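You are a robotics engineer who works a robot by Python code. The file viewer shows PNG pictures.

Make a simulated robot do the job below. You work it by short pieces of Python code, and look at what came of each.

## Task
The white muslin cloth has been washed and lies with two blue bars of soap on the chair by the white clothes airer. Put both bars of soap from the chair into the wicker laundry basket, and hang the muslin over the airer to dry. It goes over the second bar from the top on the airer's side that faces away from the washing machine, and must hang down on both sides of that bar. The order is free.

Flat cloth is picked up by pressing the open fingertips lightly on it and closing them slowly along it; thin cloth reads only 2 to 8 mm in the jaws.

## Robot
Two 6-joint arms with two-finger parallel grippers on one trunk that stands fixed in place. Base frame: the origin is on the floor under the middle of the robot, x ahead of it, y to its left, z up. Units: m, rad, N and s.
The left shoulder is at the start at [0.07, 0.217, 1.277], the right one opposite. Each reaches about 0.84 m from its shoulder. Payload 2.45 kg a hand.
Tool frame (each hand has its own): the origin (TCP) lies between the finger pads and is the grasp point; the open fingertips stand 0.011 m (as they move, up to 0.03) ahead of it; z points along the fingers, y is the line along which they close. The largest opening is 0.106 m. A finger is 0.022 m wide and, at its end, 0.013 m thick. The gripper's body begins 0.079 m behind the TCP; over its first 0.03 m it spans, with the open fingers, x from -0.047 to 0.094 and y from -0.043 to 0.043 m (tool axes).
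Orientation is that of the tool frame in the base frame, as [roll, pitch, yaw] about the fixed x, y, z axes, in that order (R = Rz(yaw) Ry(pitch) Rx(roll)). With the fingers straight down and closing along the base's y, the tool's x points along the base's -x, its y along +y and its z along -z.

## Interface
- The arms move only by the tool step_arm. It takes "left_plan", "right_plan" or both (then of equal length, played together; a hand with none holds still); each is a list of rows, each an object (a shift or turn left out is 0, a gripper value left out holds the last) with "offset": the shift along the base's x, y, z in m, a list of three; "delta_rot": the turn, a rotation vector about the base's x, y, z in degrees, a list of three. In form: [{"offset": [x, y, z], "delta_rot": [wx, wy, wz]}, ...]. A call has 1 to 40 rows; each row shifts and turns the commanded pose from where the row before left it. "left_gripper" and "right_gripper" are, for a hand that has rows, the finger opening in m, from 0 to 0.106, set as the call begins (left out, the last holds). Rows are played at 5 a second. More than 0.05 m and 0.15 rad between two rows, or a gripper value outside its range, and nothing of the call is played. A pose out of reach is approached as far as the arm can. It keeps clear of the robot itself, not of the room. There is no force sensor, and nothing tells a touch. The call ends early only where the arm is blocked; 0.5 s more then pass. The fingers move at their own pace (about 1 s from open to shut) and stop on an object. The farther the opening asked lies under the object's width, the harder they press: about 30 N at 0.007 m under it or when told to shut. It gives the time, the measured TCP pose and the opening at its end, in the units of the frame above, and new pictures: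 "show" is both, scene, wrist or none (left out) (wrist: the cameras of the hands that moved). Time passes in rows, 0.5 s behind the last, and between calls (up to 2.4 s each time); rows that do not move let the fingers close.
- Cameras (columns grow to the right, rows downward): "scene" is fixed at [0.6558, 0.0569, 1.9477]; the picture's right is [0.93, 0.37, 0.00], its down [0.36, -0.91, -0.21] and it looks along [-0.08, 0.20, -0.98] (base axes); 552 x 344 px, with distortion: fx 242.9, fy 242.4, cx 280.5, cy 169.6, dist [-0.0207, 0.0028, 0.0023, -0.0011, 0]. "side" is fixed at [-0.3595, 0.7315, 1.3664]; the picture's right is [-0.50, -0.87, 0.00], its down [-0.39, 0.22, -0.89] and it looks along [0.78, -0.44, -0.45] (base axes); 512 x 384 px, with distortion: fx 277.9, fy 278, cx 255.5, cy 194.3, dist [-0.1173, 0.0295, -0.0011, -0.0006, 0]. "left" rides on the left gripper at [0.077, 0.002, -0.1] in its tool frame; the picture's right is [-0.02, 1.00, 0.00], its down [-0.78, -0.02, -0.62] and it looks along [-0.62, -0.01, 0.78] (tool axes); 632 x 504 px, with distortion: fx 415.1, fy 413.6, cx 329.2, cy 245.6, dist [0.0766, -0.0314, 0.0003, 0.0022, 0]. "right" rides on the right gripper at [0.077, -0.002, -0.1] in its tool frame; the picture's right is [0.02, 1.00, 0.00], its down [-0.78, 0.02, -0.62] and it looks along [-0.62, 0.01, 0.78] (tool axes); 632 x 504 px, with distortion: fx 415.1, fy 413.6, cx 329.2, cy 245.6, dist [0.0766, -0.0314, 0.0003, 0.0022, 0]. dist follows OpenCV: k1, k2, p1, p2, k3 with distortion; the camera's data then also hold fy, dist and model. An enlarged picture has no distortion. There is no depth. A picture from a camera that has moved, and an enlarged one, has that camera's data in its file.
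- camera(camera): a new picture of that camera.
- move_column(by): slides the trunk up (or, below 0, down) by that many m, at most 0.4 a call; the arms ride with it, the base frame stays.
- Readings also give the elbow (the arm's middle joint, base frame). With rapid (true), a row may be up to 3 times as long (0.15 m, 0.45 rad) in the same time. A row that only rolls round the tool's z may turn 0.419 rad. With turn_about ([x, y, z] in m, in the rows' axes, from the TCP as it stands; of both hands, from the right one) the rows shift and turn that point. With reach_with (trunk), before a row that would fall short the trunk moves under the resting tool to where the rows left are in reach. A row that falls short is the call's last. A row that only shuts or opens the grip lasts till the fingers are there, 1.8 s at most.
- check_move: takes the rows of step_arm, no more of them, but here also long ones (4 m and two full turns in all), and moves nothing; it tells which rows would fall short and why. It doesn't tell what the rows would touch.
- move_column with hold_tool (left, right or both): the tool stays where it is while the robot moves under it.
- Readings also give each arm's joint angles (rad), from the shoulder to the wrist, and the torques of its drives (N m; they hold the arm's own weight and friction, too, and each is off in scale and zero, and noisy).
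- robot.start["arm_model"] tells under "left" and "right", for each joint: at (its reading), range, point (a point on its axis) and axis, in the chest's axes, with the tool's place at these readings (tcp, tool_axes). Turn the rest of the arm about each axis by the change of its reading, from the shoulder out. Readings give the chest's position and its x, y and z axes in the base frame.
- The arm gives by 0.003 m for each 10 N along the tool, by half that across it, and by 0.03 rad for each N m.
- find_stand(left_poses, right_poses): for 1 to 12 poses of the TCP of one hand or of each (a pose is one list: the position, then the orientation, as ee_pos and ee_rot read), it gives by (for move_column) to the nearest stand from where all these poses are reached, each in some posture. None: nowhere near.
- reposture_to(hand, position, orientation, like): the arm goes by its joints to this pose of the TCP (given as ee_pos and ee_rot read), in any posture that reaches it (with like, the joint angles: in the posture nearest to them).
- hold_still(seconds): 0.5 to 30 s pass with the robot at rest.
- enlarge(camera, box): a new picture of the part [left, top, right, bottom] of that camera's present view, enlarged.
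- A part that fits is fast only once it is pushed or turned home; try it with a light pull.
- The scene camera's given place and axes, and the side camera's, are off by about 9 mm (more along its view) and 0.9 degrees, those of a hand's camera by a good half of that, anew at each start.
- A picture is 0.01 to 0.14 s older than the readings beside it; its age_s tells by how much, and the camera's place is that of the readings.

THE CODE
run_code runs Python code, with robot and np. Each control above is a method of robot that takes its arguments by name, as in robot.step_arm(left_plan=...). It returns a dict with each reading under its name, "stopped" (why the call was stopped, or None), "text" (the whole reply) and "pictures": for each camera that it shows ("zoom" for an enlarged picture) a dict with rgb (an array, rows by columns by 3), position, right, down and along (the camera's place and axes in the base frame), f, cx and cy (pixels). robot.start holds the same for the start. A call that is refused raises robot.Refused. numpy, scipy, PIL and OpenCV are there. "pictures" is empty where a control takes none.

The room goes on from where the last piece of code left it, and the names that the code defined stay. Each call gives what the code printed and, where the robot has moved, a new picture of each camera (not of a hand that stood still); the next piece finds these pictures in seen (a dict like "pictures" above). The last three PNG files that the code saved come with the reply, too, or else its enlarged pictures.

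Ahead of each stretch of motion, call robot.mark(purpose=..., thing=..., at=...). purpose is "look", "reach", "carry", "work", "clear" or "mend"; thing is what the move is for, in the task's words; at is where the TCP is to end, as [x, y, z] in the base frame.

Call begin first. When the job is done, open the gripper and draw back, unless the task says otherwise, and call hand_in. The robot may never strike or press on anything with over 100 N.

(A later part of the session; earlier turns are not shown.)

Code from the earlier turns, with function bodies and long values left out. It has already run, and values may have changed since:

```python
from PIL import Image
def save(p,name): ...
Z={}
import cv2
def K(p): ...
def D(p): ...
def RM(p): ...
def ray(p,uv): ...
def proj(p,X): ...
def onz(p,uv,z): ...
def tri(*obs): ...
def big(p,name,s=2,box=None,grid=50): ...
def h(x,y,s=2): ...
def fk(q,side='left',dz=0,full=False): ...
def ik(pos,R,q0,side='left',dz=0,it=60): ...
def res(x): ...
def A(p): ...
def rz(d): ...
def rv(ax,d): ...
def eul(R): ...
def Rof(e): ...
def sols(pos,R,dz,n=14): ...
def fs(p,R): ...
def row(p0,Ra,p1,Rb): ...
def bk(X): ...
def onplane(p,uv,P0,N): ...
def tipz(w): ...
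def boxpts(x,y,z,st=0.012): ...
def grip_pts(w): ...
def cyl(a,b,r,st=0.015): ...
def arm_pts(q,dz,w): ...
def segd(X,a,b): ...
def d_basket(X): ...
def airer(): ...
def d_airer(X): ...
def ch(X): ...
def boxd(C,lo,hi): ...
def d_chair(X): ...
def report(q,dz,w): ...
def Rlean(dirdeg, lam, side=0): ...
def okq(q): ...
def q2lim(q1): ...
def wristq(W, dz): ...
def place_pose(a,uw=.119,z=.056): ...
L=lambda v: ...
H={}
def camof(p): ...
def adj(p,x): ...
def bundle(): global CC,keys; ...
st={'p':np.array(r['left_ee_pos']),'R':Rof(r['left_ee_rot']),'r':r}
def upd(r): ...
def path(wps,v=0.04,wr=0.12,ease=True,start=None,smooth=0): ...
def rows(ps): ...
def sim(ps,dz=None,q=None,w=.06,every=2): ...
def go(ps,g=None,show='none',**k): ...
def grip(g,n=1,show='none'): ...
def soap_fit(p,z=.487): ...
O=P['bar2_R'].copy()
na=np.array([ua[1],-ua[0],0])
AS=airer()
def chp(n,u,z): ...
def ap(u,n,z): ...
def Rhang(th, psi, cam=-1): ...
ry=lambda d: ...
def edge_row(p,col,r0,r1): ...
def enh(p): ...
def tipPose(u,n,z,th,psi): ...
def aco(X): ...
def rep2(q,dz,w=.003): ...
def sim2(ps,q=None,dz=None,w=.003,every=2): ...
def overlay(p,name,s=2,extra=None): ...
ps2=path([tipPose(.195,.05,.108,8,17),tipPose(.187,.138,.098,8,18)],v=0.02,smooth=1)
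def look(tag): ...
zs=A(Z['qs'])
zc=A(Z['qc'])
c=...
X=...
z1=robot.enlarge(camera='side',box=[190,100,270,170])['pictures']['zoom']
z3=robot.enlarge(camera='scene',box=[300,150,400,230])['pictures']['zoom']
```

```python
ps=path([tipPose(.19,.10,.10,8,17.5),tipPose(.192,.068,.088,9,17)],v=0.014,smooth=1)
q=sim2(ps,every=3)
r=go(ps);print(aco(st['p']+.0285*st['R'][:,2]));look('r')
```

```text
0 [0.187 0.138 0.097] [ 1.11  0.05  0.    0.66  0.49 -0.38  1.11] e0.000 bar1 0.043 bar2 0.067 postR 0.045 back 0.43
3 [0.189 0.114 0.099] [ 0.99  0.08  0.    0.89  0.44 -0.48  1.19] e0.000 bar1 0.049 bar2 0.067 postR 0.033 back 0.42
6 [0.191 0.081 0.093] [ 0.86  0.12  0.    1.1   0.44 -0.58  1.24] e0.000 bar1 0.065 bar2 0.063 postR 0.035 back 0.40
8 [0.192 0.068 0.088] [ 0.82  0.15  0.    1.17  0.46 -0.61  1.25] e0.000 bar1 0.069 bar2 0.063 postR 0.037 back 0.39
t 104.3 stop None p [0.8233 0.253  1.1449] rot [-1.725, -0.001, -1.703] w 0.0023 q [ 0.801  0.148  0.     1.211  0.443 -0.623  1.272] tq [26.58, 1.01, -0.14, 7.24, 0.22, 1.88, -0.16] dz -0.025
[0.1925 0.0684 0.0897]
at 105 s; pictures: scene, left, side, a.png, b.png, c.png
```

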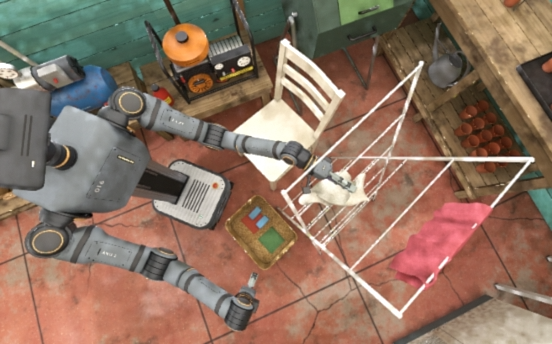

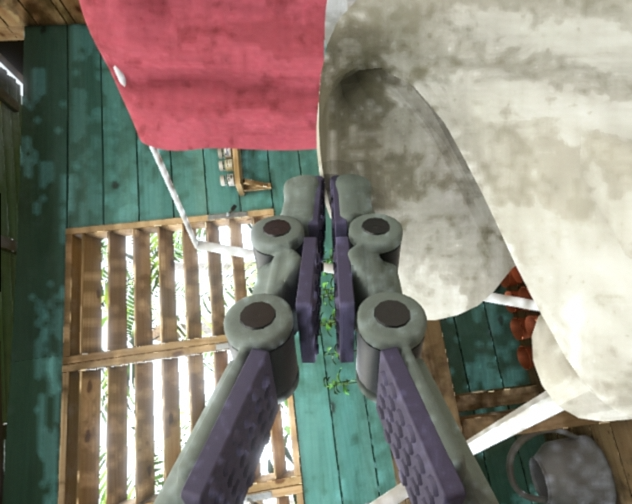

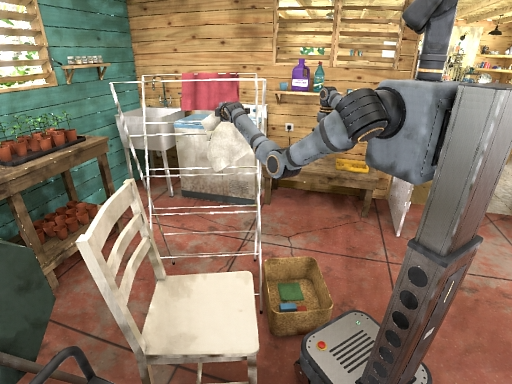

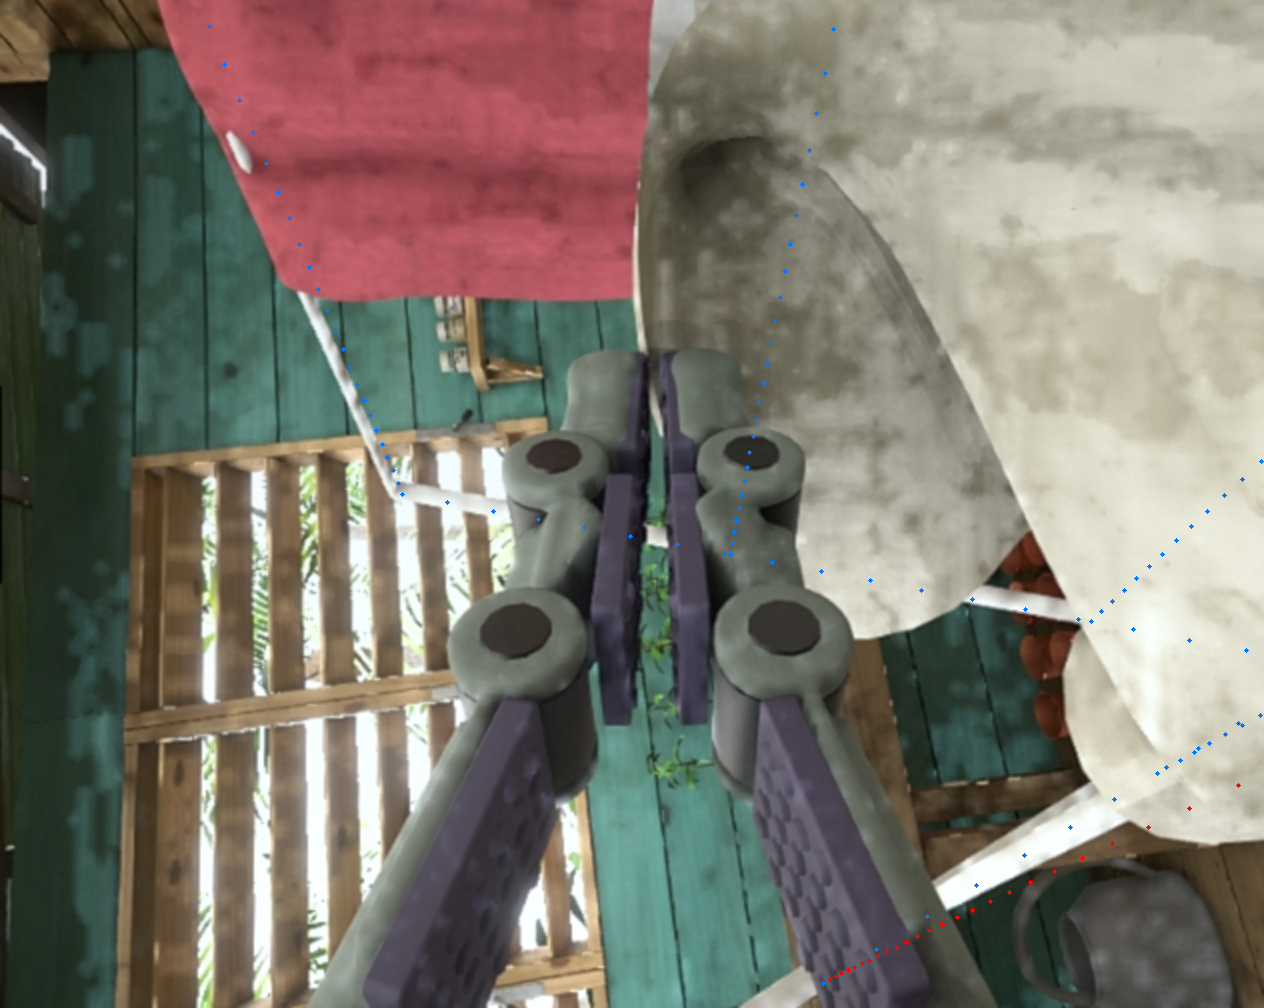

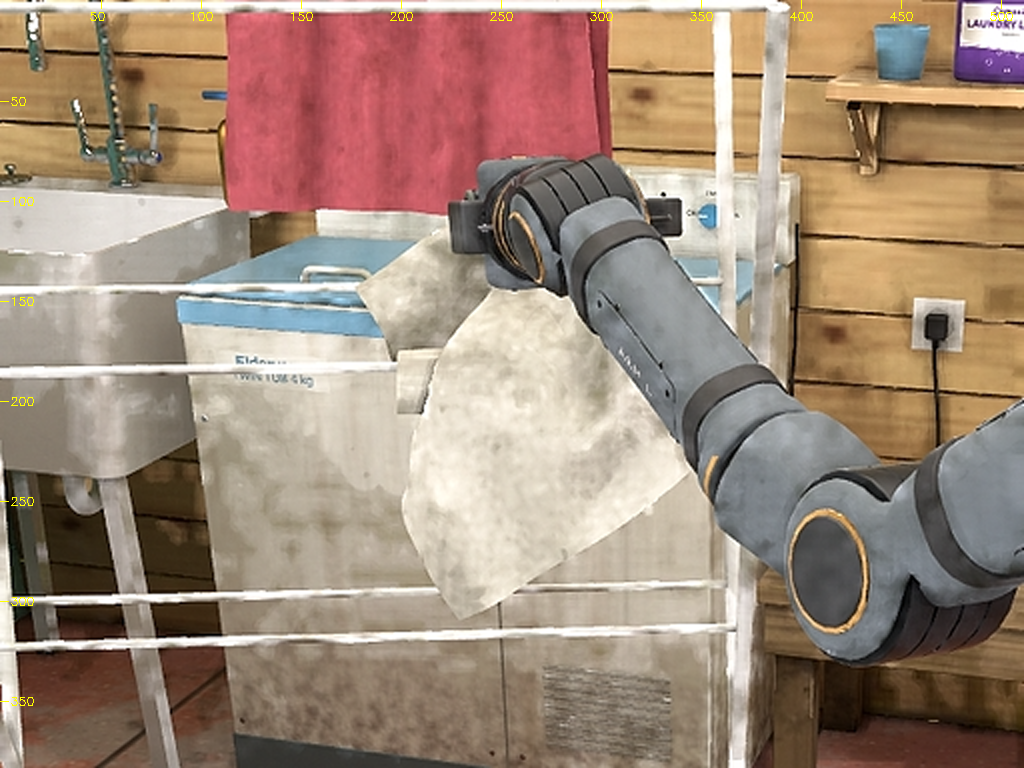

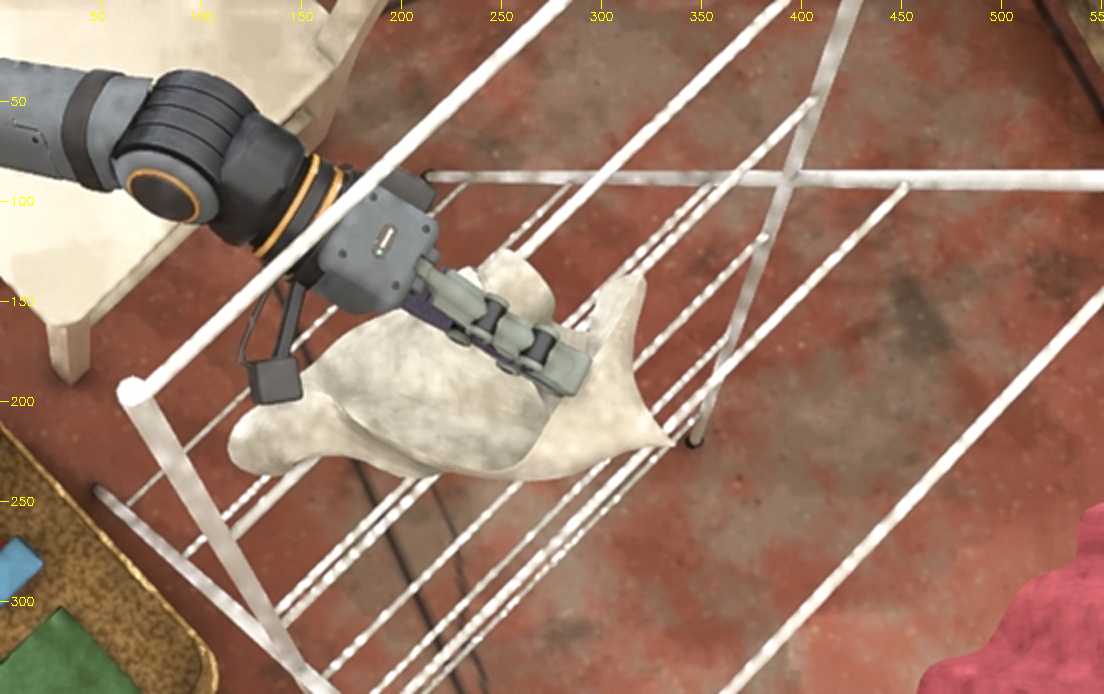

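```python
ps=path([tipPose(.19,.083,.058,18,16),tipPose(.188,.096,.022,28,15)],v=0.012,wr=.05,smooth=1)
q=sim2(ps,every=2,w=.03)
c=robot.check_move(left_plan=rows(ps))['text'];print(c)
if 'every row' in c:
    r=go(ps);print(aco(st['p']+.0285*st['R'][:,2]));look('s')
```

```text
0 [0.192 0.068 0.09 ] [ 0.82  0.14  0.    1.17  0.45 -0.61  1.26] e0.000 bar1 0.068 bar2 0.059 postR 0.037 back 0.39
2 [0.192 0.073 0.079] [ 0.85  0.14  0.    1.13  0.43 -0.64  1.26] e0.000 bar1 0.070 bar2 0.052 postR 0.037 back 0.39
4 [0.19  0.081 0.061] [ 0.91  0.12  0.    1.04  0.41 -0.71  1.25] e0.000 bar1 0.060 bar2 0.042 postR 0.038 back 0.39
6 [0.189 0.089 0.042] [ 0.97  0.11  0.    0.93  0.38 -0.76  1.25] e0.000 bar1 0.051 bar2 0.033 postR 0.038 back 0.39
8 [0.188 0.094 0.026] [ 1.04  0.1   0.    0.8   0.36 -0.79  1.24] e0.000 bar1 0.045 bar2 0.026 postR 0.038 back 0.40
9 [0.188 0.096 0.022] [ 1.06  0.1   0.    0.77  0.36 -0.79  1.23] e0.000 bar1 0.045 bar2 0.024 postR 0.038 back 0.39
every row is in reach
t 107.0 stop None p [0.8501 0.2388 1.0847] rot [-2.06, -0.001, -1.744] w 0.0023 q [ 1.03   0.101  0.     0.833  0.353 -0.813  1.248] tq [29.11, 0.34, -0.35, 7.3, 0.3, 1.53, -0.16] dz -0.025
[0.189  0.0961 0.0205]
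at 111 s; pictures: scene, left, side, a.png, b.png, c.png
```

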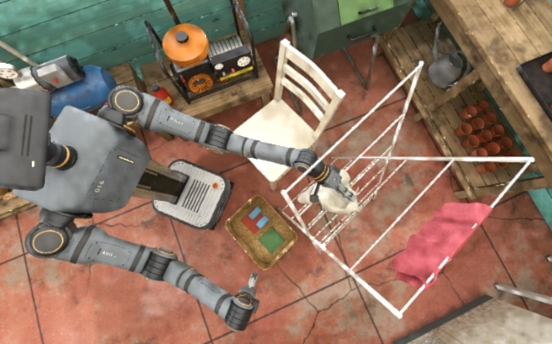

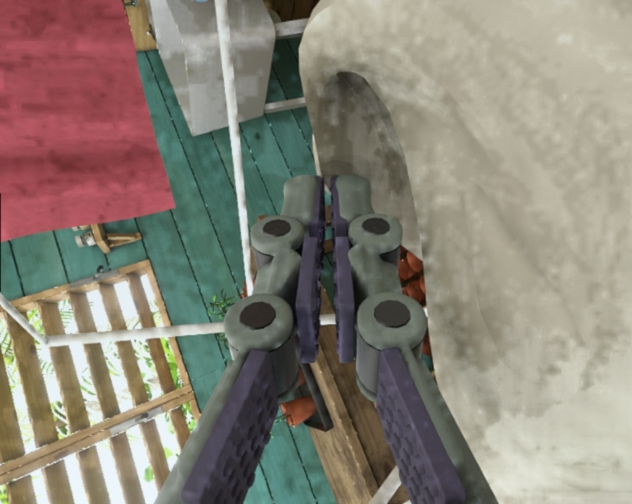

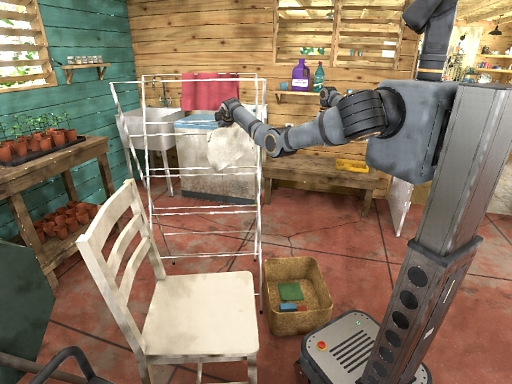

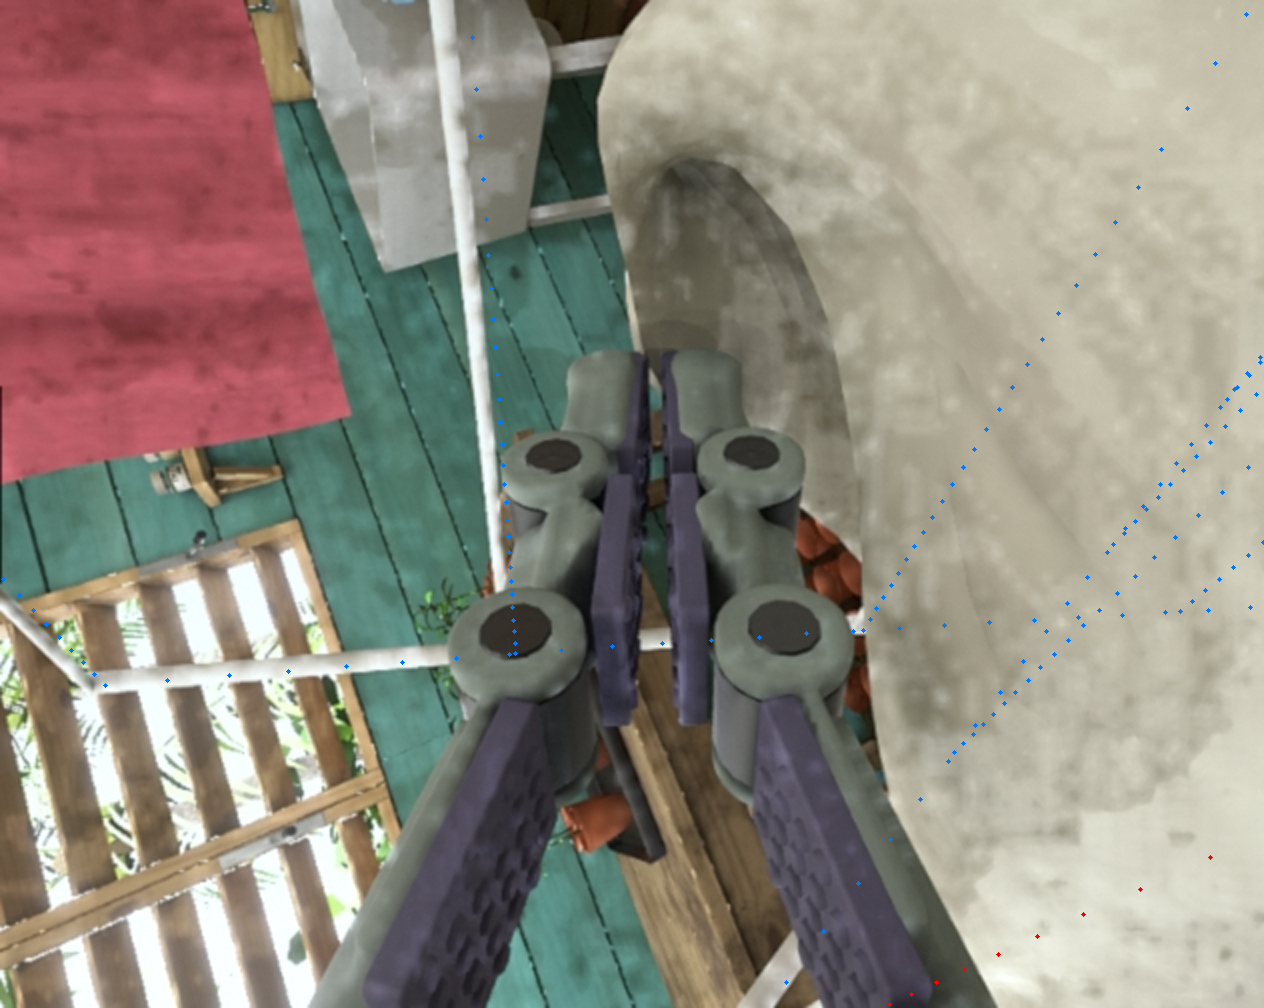

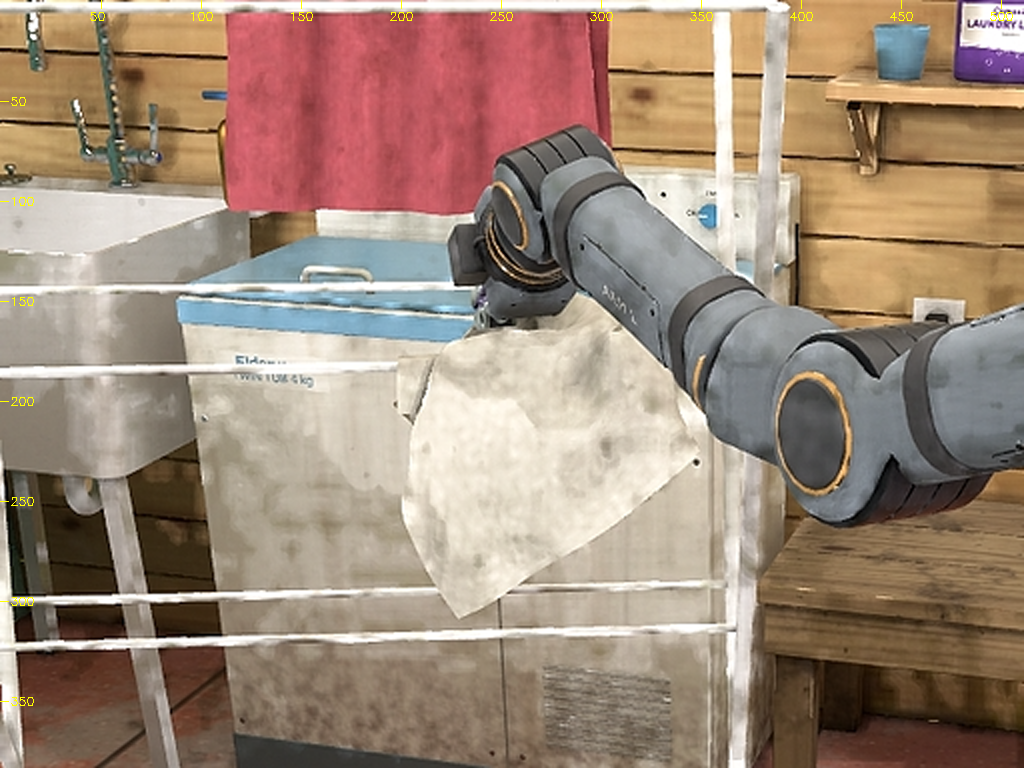

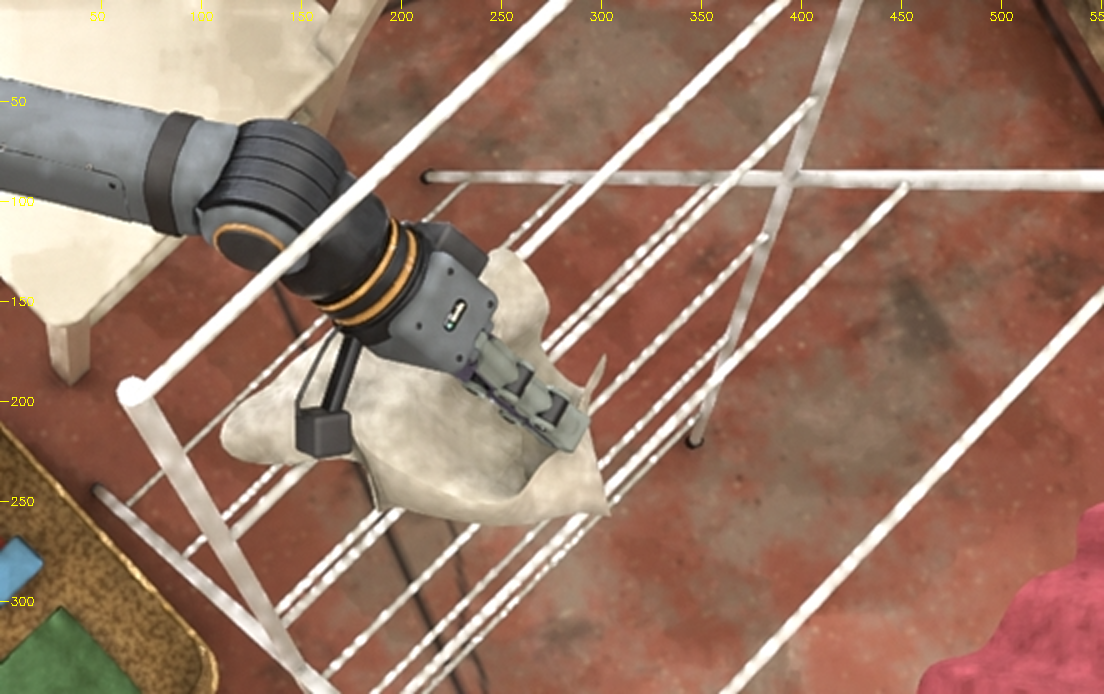

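```python
robot.mark(purpose='clear',thing='white muslin cloth',at=L(tipPose(.21,-.20,.13,20,12)[0]))
r=grip(0.03,n=2);look('t')
```

```text
t 112.8 stop None p [0.849  0.2385 1.0866] rot [-2.06, -0.003, -1.744] w 0.0295 q [ 1.031  0.103  0.     0.833  0.354 -0.817  1.248] tq [28.1, 0.98, -0.42, 7.68, 0.23, 1.58, -0.14] dz -0.025
at 116 s; pictures: scene, left, side, a.png, b.png, c.png
```

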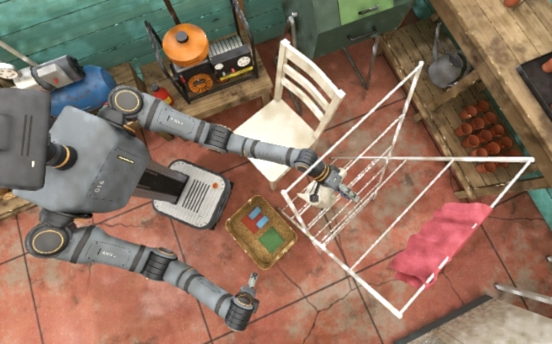

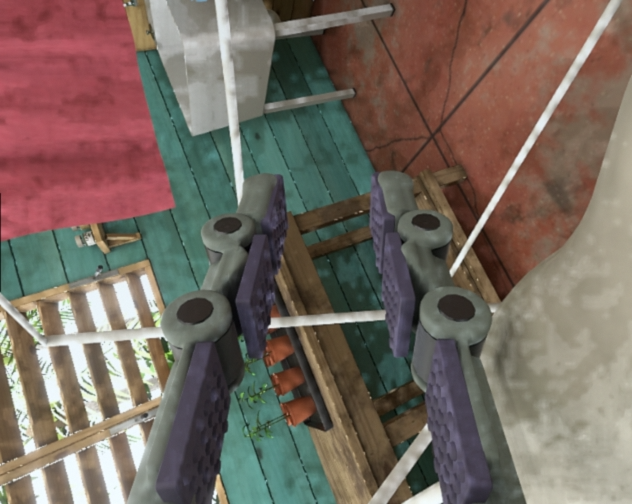

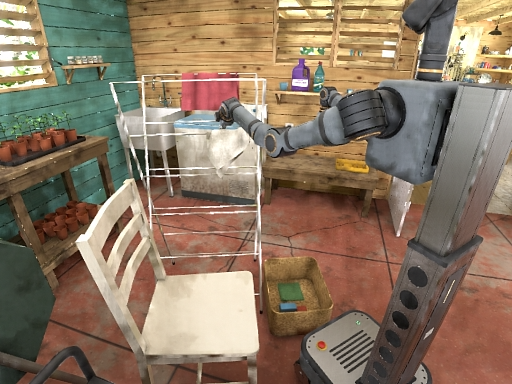

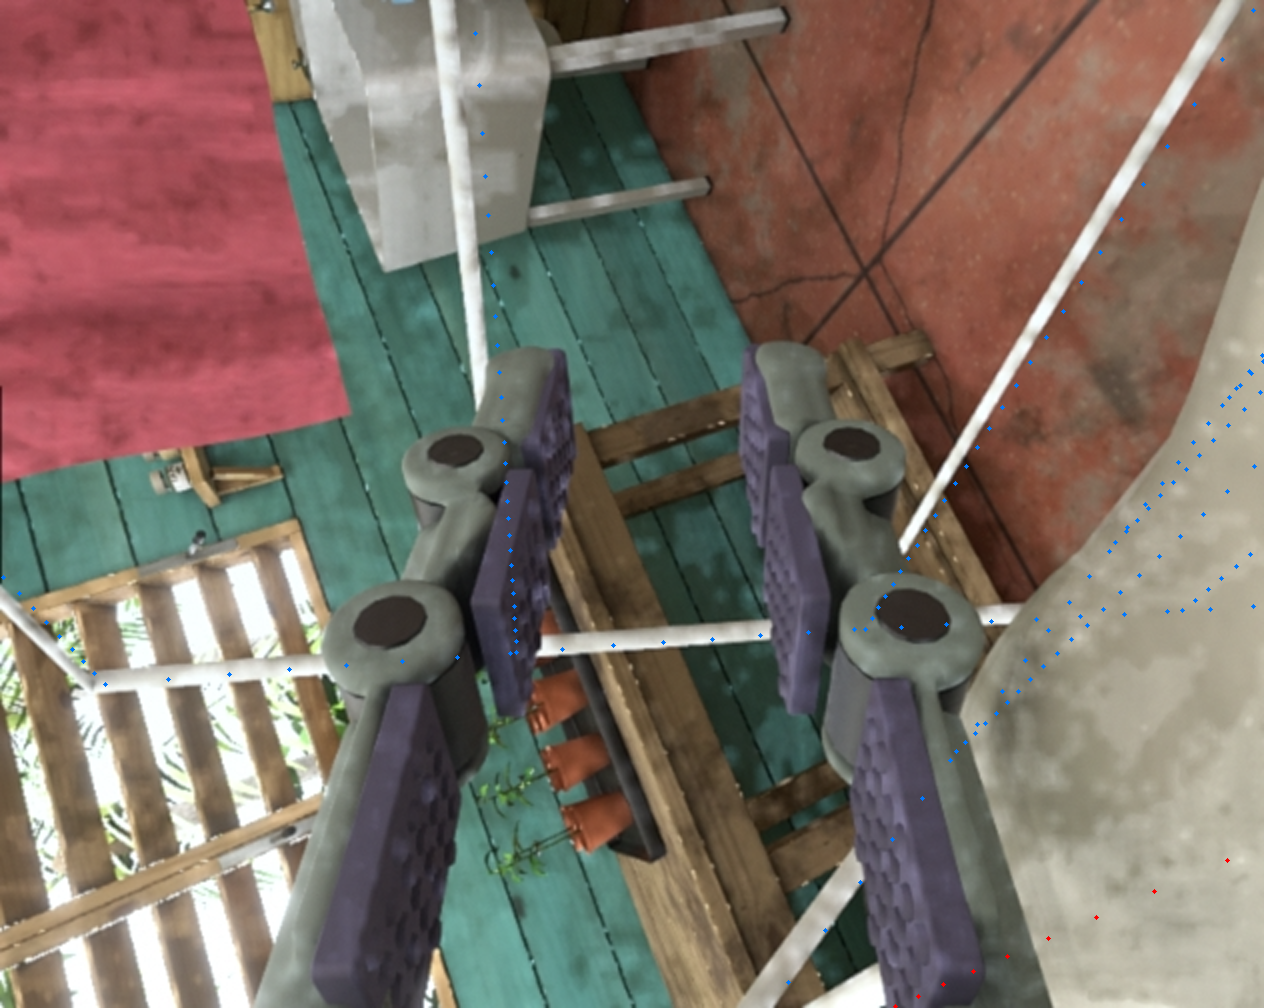

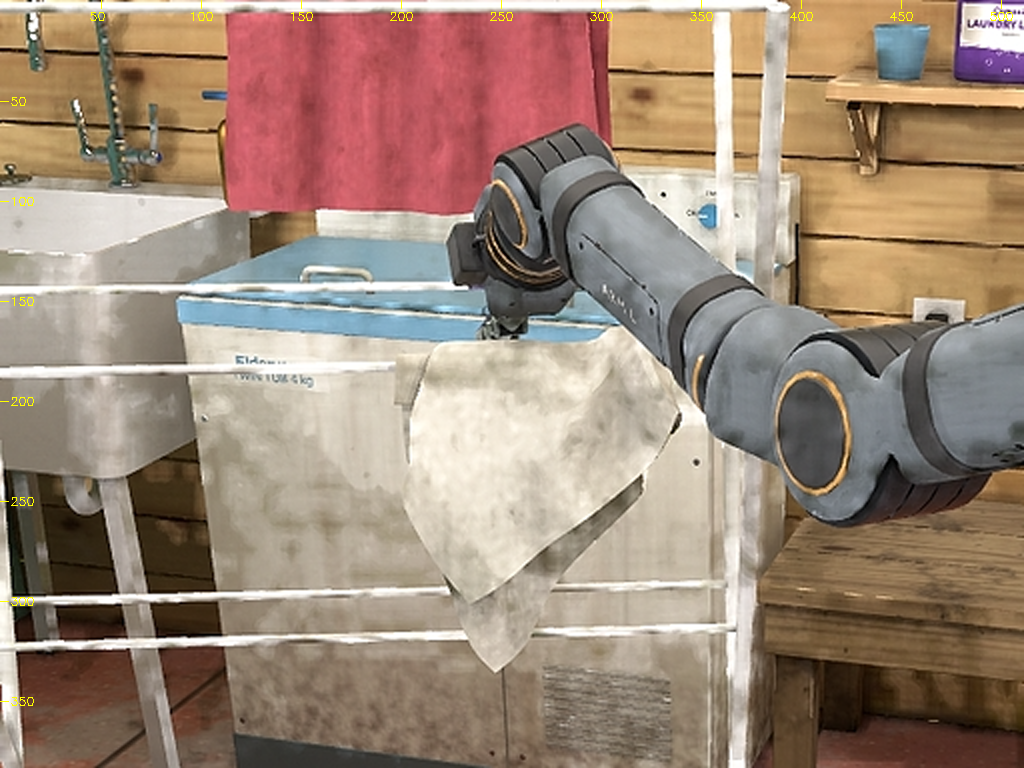

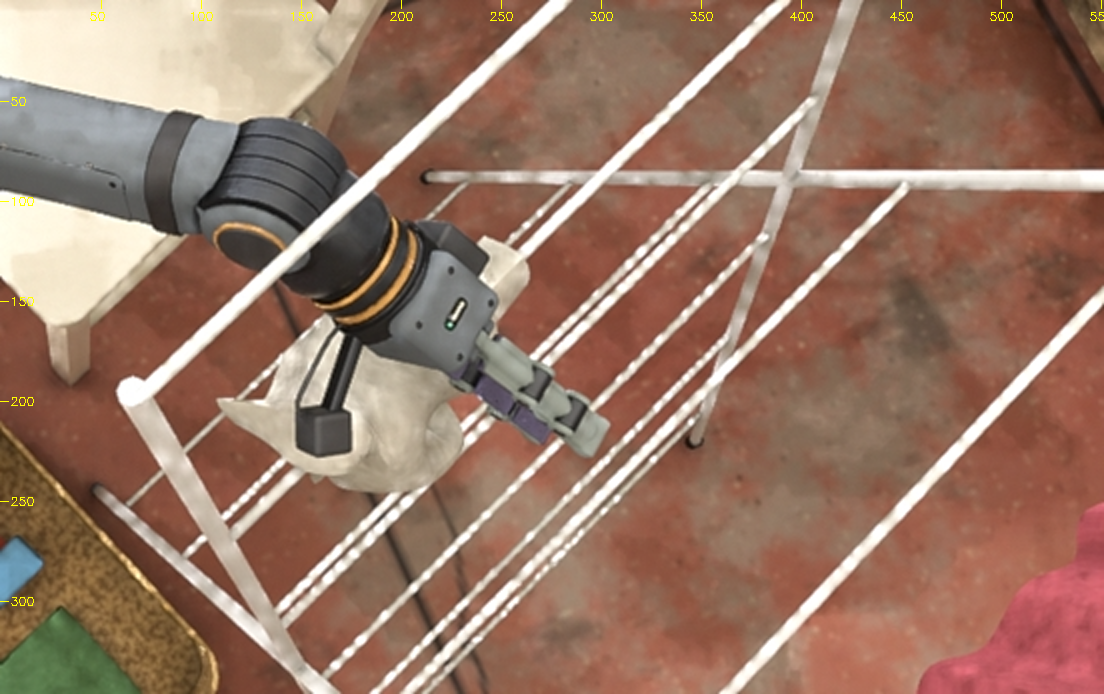

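```python
ps=path([tipPose(.19,.088,.062,18,16),tipPose(.195,.035,.10,10,16),tipPose(.21,-.11,.105,10,15)],v=0.026,wr=.07,smooth=1)
q=sim2(ps,every=2,w=.03)
ps_b=path([tipPose(.21,-.20,.09,15,12)],v=0.026,start=ps[-1])
sim2(ps_b,q,w=.106)
c=robot.check_move(left_plan=rows(ps+ps_b[1:]))['text'];print(c)
```

```text
0 [0.188 0.095 0.022] [ 1.06  0.1   0.    0.77  0.36 -0.79  1.23] e0.000 bar1 0.044 bar2 0.024 postR 0.038 back 0.39
2 [0.189 0.092 0.04 ] [ 1.    0.11  0.    0.88  0.38 -0.77  1.24] e0.000 bar1 0.047 bar2 0.033 postR 0.038 back 0.40
4 [0.191 0.077 0.068] [ 0.9   0.13  0.    1.07  0.42 -0.73  1.26] e0.000 bar1 0.058 bar2 0.047 postR 0.039 back 0.40
6 [0.195 0.038 0.095] [ 0.75  0.21  0.    1.32  0.5  -0.72  1.28] e0.000 bar1 0.062 bar2 0.060 postR 0.050 back 0.38
8 [ 0.2   -0.01   0.102] [ 0.63  0.33  0.    1.52  0.57 -0.77  1.35] e0.000 bar1 0.066 bar2 0.069 postR 0.068 back 0.37
10 [ 0.205 -0.059  0.103] [ 0.5   0.49  0.    1.68  0.67 -0.78  1.45] e0.000 bar1 0.082 bar2 0.089 postR 0.098 back 0.35
12 [ 0.209 -0.099  0.105] [ 0.38  0.68  0.    1.8   0.76 -0.73  1.57] e0.000 bar1 0.088 bar2 0.119 postR 0.130 back 0.35
13 [ 0.21  -0.11   0.105] [ 0.34  0.74  0.    1.83  0.78 -0.7   1.61] e0.000 bar1 0.092 bar2 0.128 postR 0.140 back 0.35
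0 [ 0.21  -0.11   0.105] [ 0.34  0.74  0.    1.83  0.78 -0.7   1.61] e0.000 bar1 0.061 bar2 0.136 postR 0.140 back 0.35
2 [ 0.21  -0.134  0.101] [ 0.25  0.9   0.    1.88  0.85 -0.63  1.7 ] e0.000 bar1 0.077 bar2 0.159 postR 0.160 back 0.34
4 [ 0.21  -0.176  0.094] [-0.15  1.57  0.    1.97  0.47 -0.21  2.65] e0.001 bar1 0.110 bar2 0.201 postR 0.198 back 0.33
6 [ 0.21 -0.2   0.09] [-0.13  1.53  0.    1.95  0.8  -0.22  2.28] e0.026 bar1 0.116 bar2 0.203 postR 0.202 back 0.33
left hand would fall short: row 17, 18, 19 (row 17: the arm can't take that pose from this posture; short by 0.006 m and 0.0 rad; the last pose is in reach with the trunk moved by 0.1 m; with reach_with the robot looks for a place from which the rows are in reach)
at 116 s; pictures: scene, side
```

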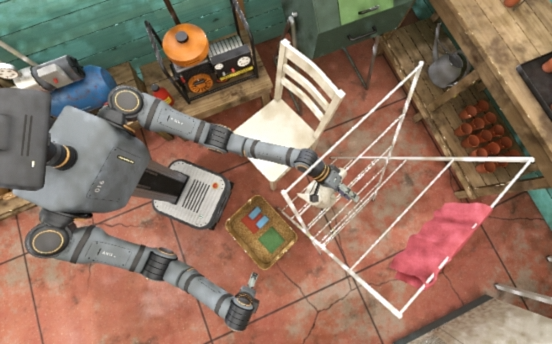

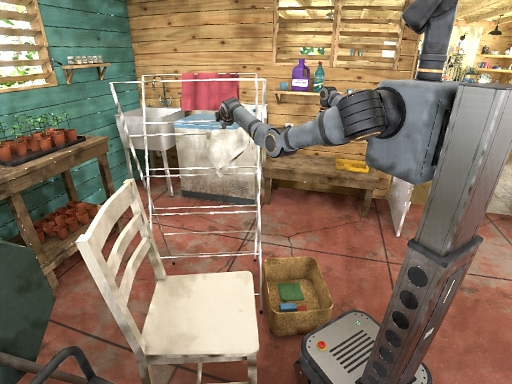

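```python
ps=path([tipPose(.19,.088,.062,18,16),tipPose(.195,.035,.10,10,16),tipPose(.20,-.11,.10,13,14)],v=0.026,wr=.07,smooth=1)
end=tipPose(.13,-.20,.04,34,3)
ps_b=path([end],v=0.026,wr=.08,start=ps[-1])
q=sim2(ps,every=4,w=.03);sim2(ps_b,q,w=.106)
c=robot.check_move(left_plan=rows(ps+ps_b[1:]))['text'];print(c)
if 'every row' in c:
    robot.mark(purpose='clear',thing='white muslin cloth',at=L(end[0]))
    r=go(ps)
    if not r['stopped']:
        r=go(path([end],v=0.026,wr=.08),g=0.106);look('u')
```

```text
0 [0.188 0.095 0.022] [ 1.06  0.1   0.    0.77  0.36 -0.79  1.23] e0.000 bar1 0.044 bar2 0.024 postR 0.038 back 0.39
4 [0.191 0.077 0.068] [ 0.9   0.13  0.    1.07  0.42 -0.73  1.26] e0.000 bar1 0.058 bar2 0.047 postR 0.039 back 0.40
8 [ 0.197 -0.01   0.1  ] [ 0.63  0.32  0.    1.52  0.57 -0.8   1.36] e0.000 bar1 0.066 bar2 0.067 postR 0.066 back 0.37
12 [ 0.2   -0.099  0.1  ] [ 0.39  0.67  0.    1.81  0.76 -0.8   1.56] e0.000 bar1 0.092 bar2 0.118 postR 0.126 back 0.35
13 [ 0.2  -0.11  0.1 ] [ 0.35  0.73  0.    1.85  0.79 -0.78  1.6 ] e0.000 bar1 0.095 bar2 0.127 postR 0.135 back 0.35
0 [ 0.2  -0.11  0.1 ] [ 0.35  0.73  0.    1.85  0.79 -0.78  1.6 ] e0.000 bar1 0.064 bar2 0.138 postR 0.135 back 0.35
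2 [ 0.188 -0.126  0.089] [ 0.31  0.81  0.    1.9   0.86 -0.81  1.63] e0.000 bar1 0.079 bar2 0.155 postR 0.145 back 0.36
4 [ 0.165 -0.154  0.07 ] [ 0.21  0.99  0.    1.98  0.99 -0.83  1.68] e0.000 bar1 0.107 bar2 0.186 postR 0.168 back 0.36
6 [ 0.142 -0.184  0.051] [ 0.09  1.25  0.    2.05  1.16 -0.76  1.74] e0.000 bar1 0.134 bar2 0.195 postR 0.169 back 0.38
8 [ 0.13 -0.2   0.04] [-0.07  1.57  0.    2.09  1.32 -0.55  1.84] e0.001 bar1 0.149 bar2 0.199 postR 0.170 back 0.39
left hand would fall short: row 21 (row 21: the arm can't take that pose from this posture; short by 0.006 m and 0.017 rad; the last pose is in reach with the trunk moved by 0.05 m; with reach_with the robot looks for a place from which the rows are in reach)
at 116 s; pictures: scene, side
```

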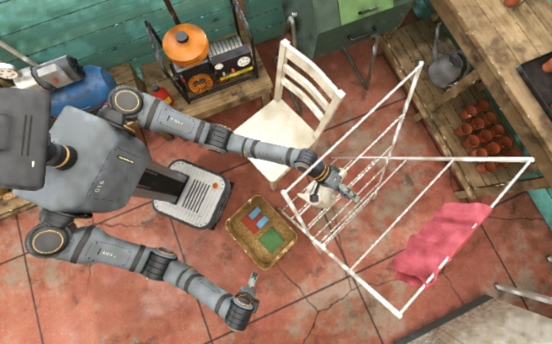

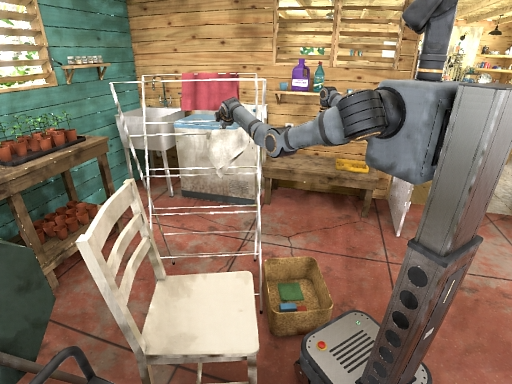

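```python
end=tipPose(.125,-.185,.03,38,5)
ps_b=path([end],v=0.026,wr=.08,start=ps[-1])
sim2(ps_b,q,w=.106)
c=robot.check_move(left_plan=rows(ps+ps_b[1:]))['text'];print(c)
if 'every row' in c:
    robot.mark(purpose='clear',thing='white muslin cloth',at=L(end[0]))
    r=go(ps)
    if not r['stopped']:
        r=go(path([end],v=0.026,wr=.08),g=0.106);look('u')
```

```text
0 [ 0.2  -0.11  0.1 ] [ 0.35  0.73  0.    1.85  0.79 -0.78  1.6 ] e0.000 bar1 0.064 bar2 0.138 postR 0.135 back 0.35
2 [ 0.187 -0.123  0.087] [ 0.32  0.79  0.    1.89  0.83 -0.85  1.62] e0.000 bar1 0.079 bar2 0.152 postR 0.141 back 0.36
4 [ 0.163 -0.147  0.065] [ 0.27  0.88  0.    1.97  0.92 -0.96  1.65] e0.000 bar1 0.103 bar2 0.177 postR 0.156 back 0.37
6 [ 0.138 -0.171  0.042] [ 0.24  0.95  0.    2.03  1.01 -1.07  1.67] e0.000 bar1 0.129 bar2 0.177 postR 0.158 back 0.38
8 [ 0.125 -0.185  0.03 ] [ 0.23  0.98  0.    2.06  1.05 -1.14  1.67] e0.000 bar1 0.144 bar2 0.177 postR 0.157 back 0.38
every row is in reach
t 119.2 stop None p [0.6657 0.3361 1.1556] rot [-1.792, 0.006, -1.759] w 0.0295 q [ 0.335  0.747  0.     1.866  0.784 -0.763  1.621] tq [17.37, 6.52, -0.35, 4.91, -0.02, 1.88, -0.18] dz -0.024
t 121.3 stop None p [0.5721 0.3008 1.0995] rot [-2.237, 0.0, -1.919] w 0.1059 q [ 0.215  1.014  0.     2.079  1.059 -1.122  1.698] tq [14.0, 7.07, -0.29, 3.08, -0.09, 1.49, -0.19] dz -0.024
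at 121 s; pictures: scene, left, side, a.png, b.png, c.png
```

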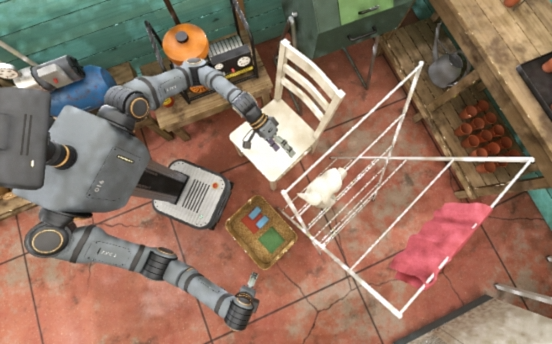

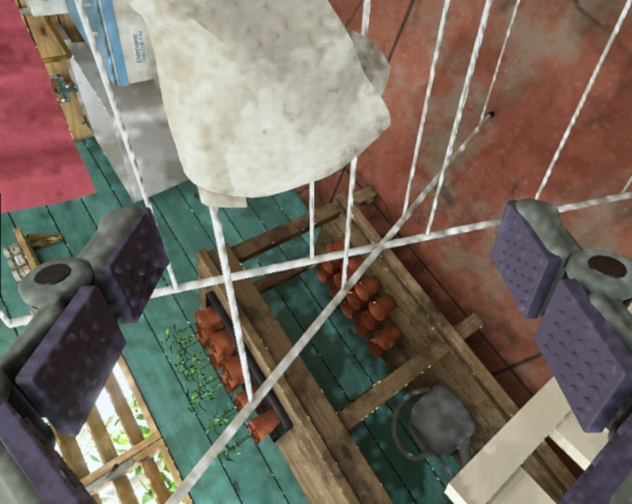

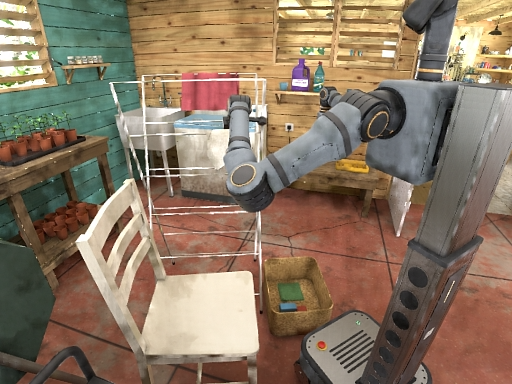

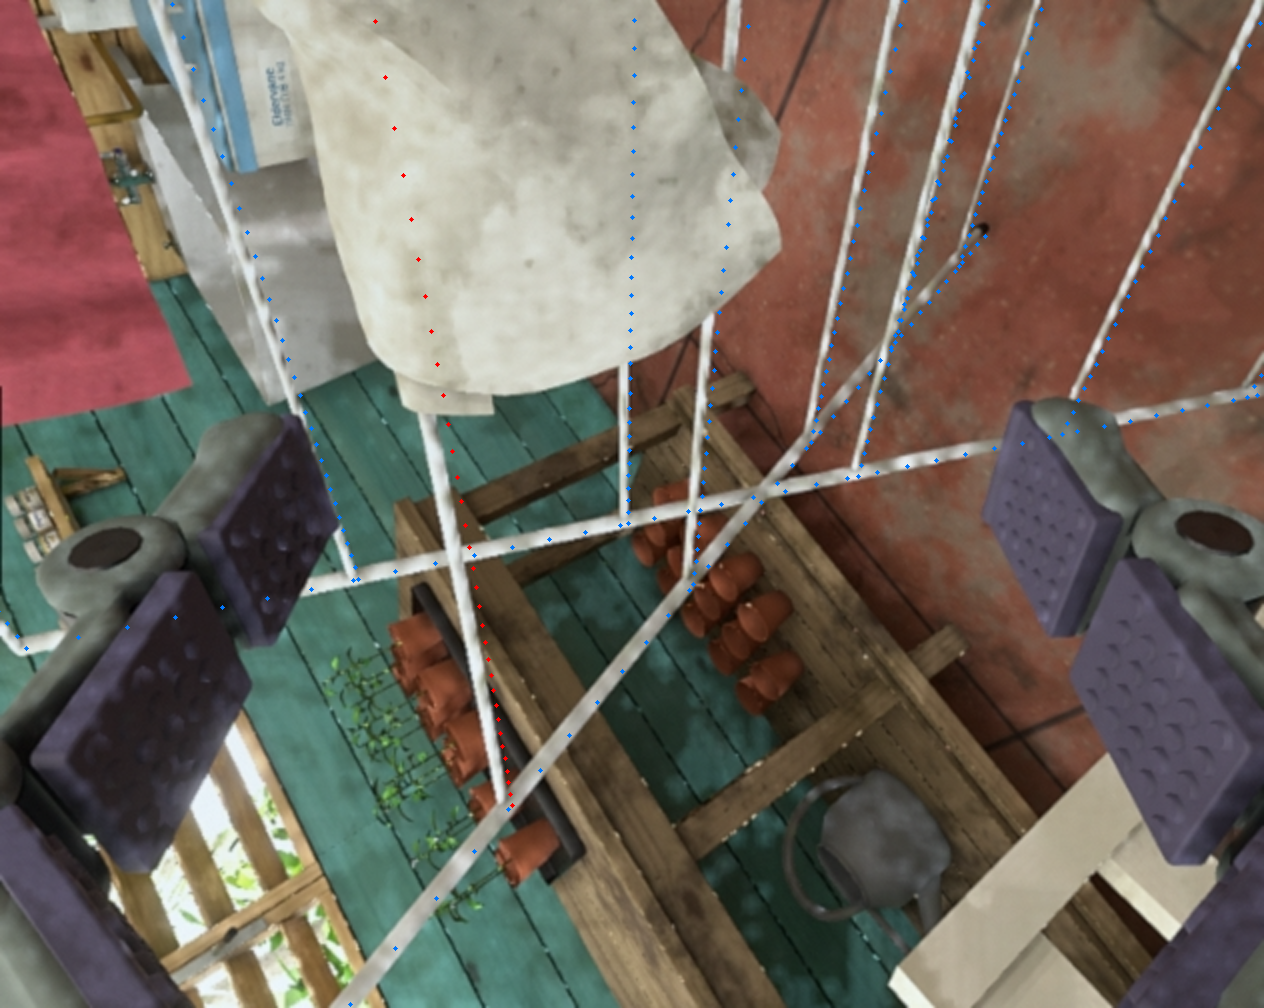

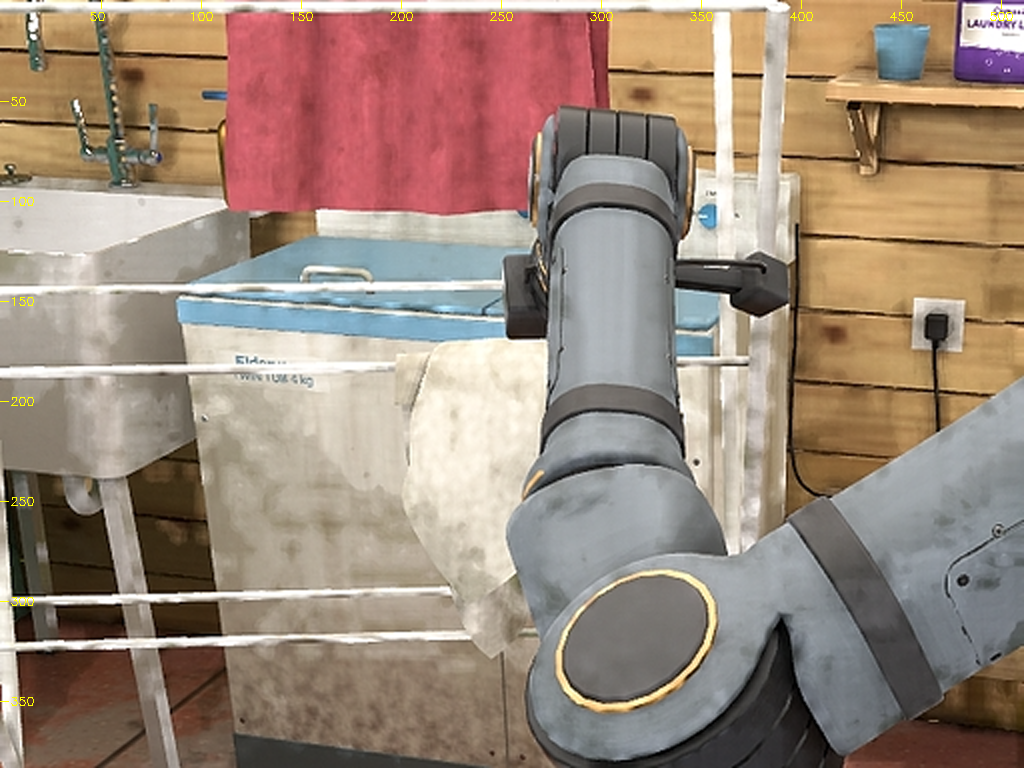

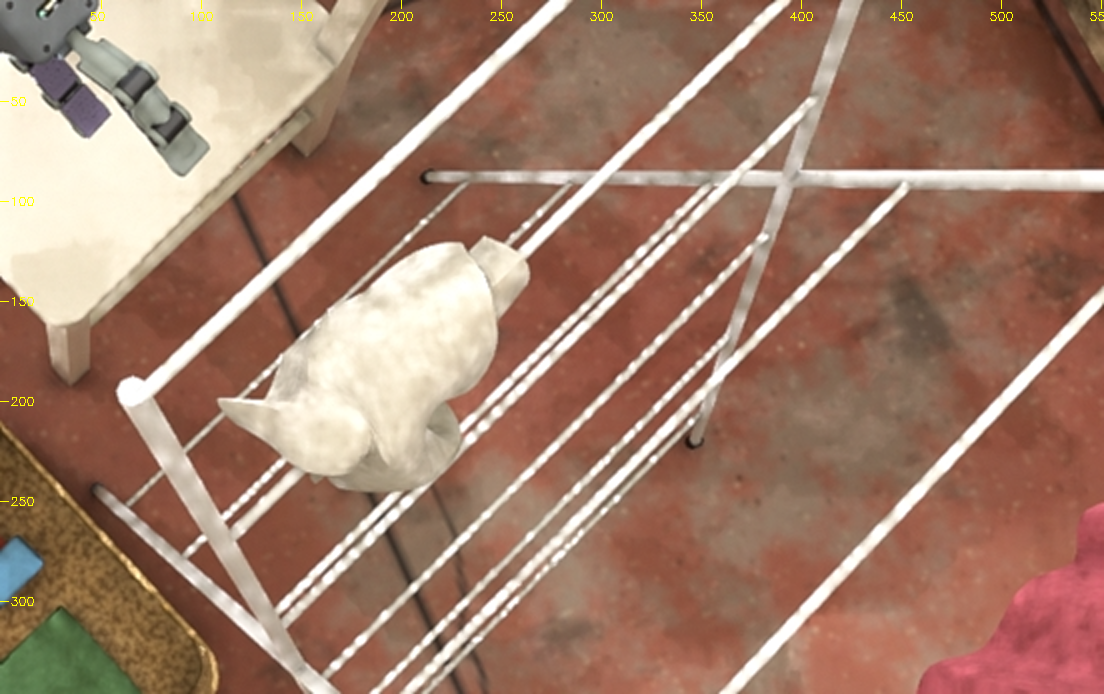

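```python
r=upd(robot.hold_still(seconds=4))
a=robot.enlarge(camera='side',box=[160,80,290,195])['pictures']['zoom']
b=robot.enlarge(camera='scene',box=[280,130,420,240])['pictures']['zoom']
l=robot.camera(camera='left')['pictures']['left'];l['cam']='left'
print('near tip',aco(tri((A(Z['us']),h(468,603)),(A(H['u']),h(780,250)))[0]),'far tip',aco(tri((A(Z['us']),h(495,657)),(A(H['u']),h(780,135)))[0]))
Image.fromarray(np.vstack([np.hstack([Z['us']['rgb'],a['rgb']]),np.hstack([Z['uc']['rgb'][:,:512],b['rgb'][:,:512]])])).save('a.png')
Image.fromarray(np.hstack([H['u']['rgb'],l['rgb']])).save('b.png')
e=robot.enlarge(camera='scene',box=[260,40,552,344])['pictures']['zoom'];g=robot.enlarge(camera='scene',box=[215,185,305,275])['pictures']['zoom']
Image.fromarray(np.vstack([np.hstack([Z['c1']['rgb'],e['rgb']]),np.hstack([Z['g3']['rgb'],g['rgb']])])).save('c.png')
```

```text
t 125.3 stop None p [0.5722 0.3011 1.0994] rot [-2.237, 0.001, -1.917] w 0.1059 q [ 0.215  1.016  0.     2.077  1.061 -1.121  1.698] tq [14.67, 7.16, -0.27, 3.43, -0.1, 1.42, -0.12] dz -0.024
near tip [ 0.2084 -0.0337 -0.1597] far tip [ 0.1968  0.0487 -0.2375]
at 125 s; pictures: scene, side, a.png, b.png, c.png
```

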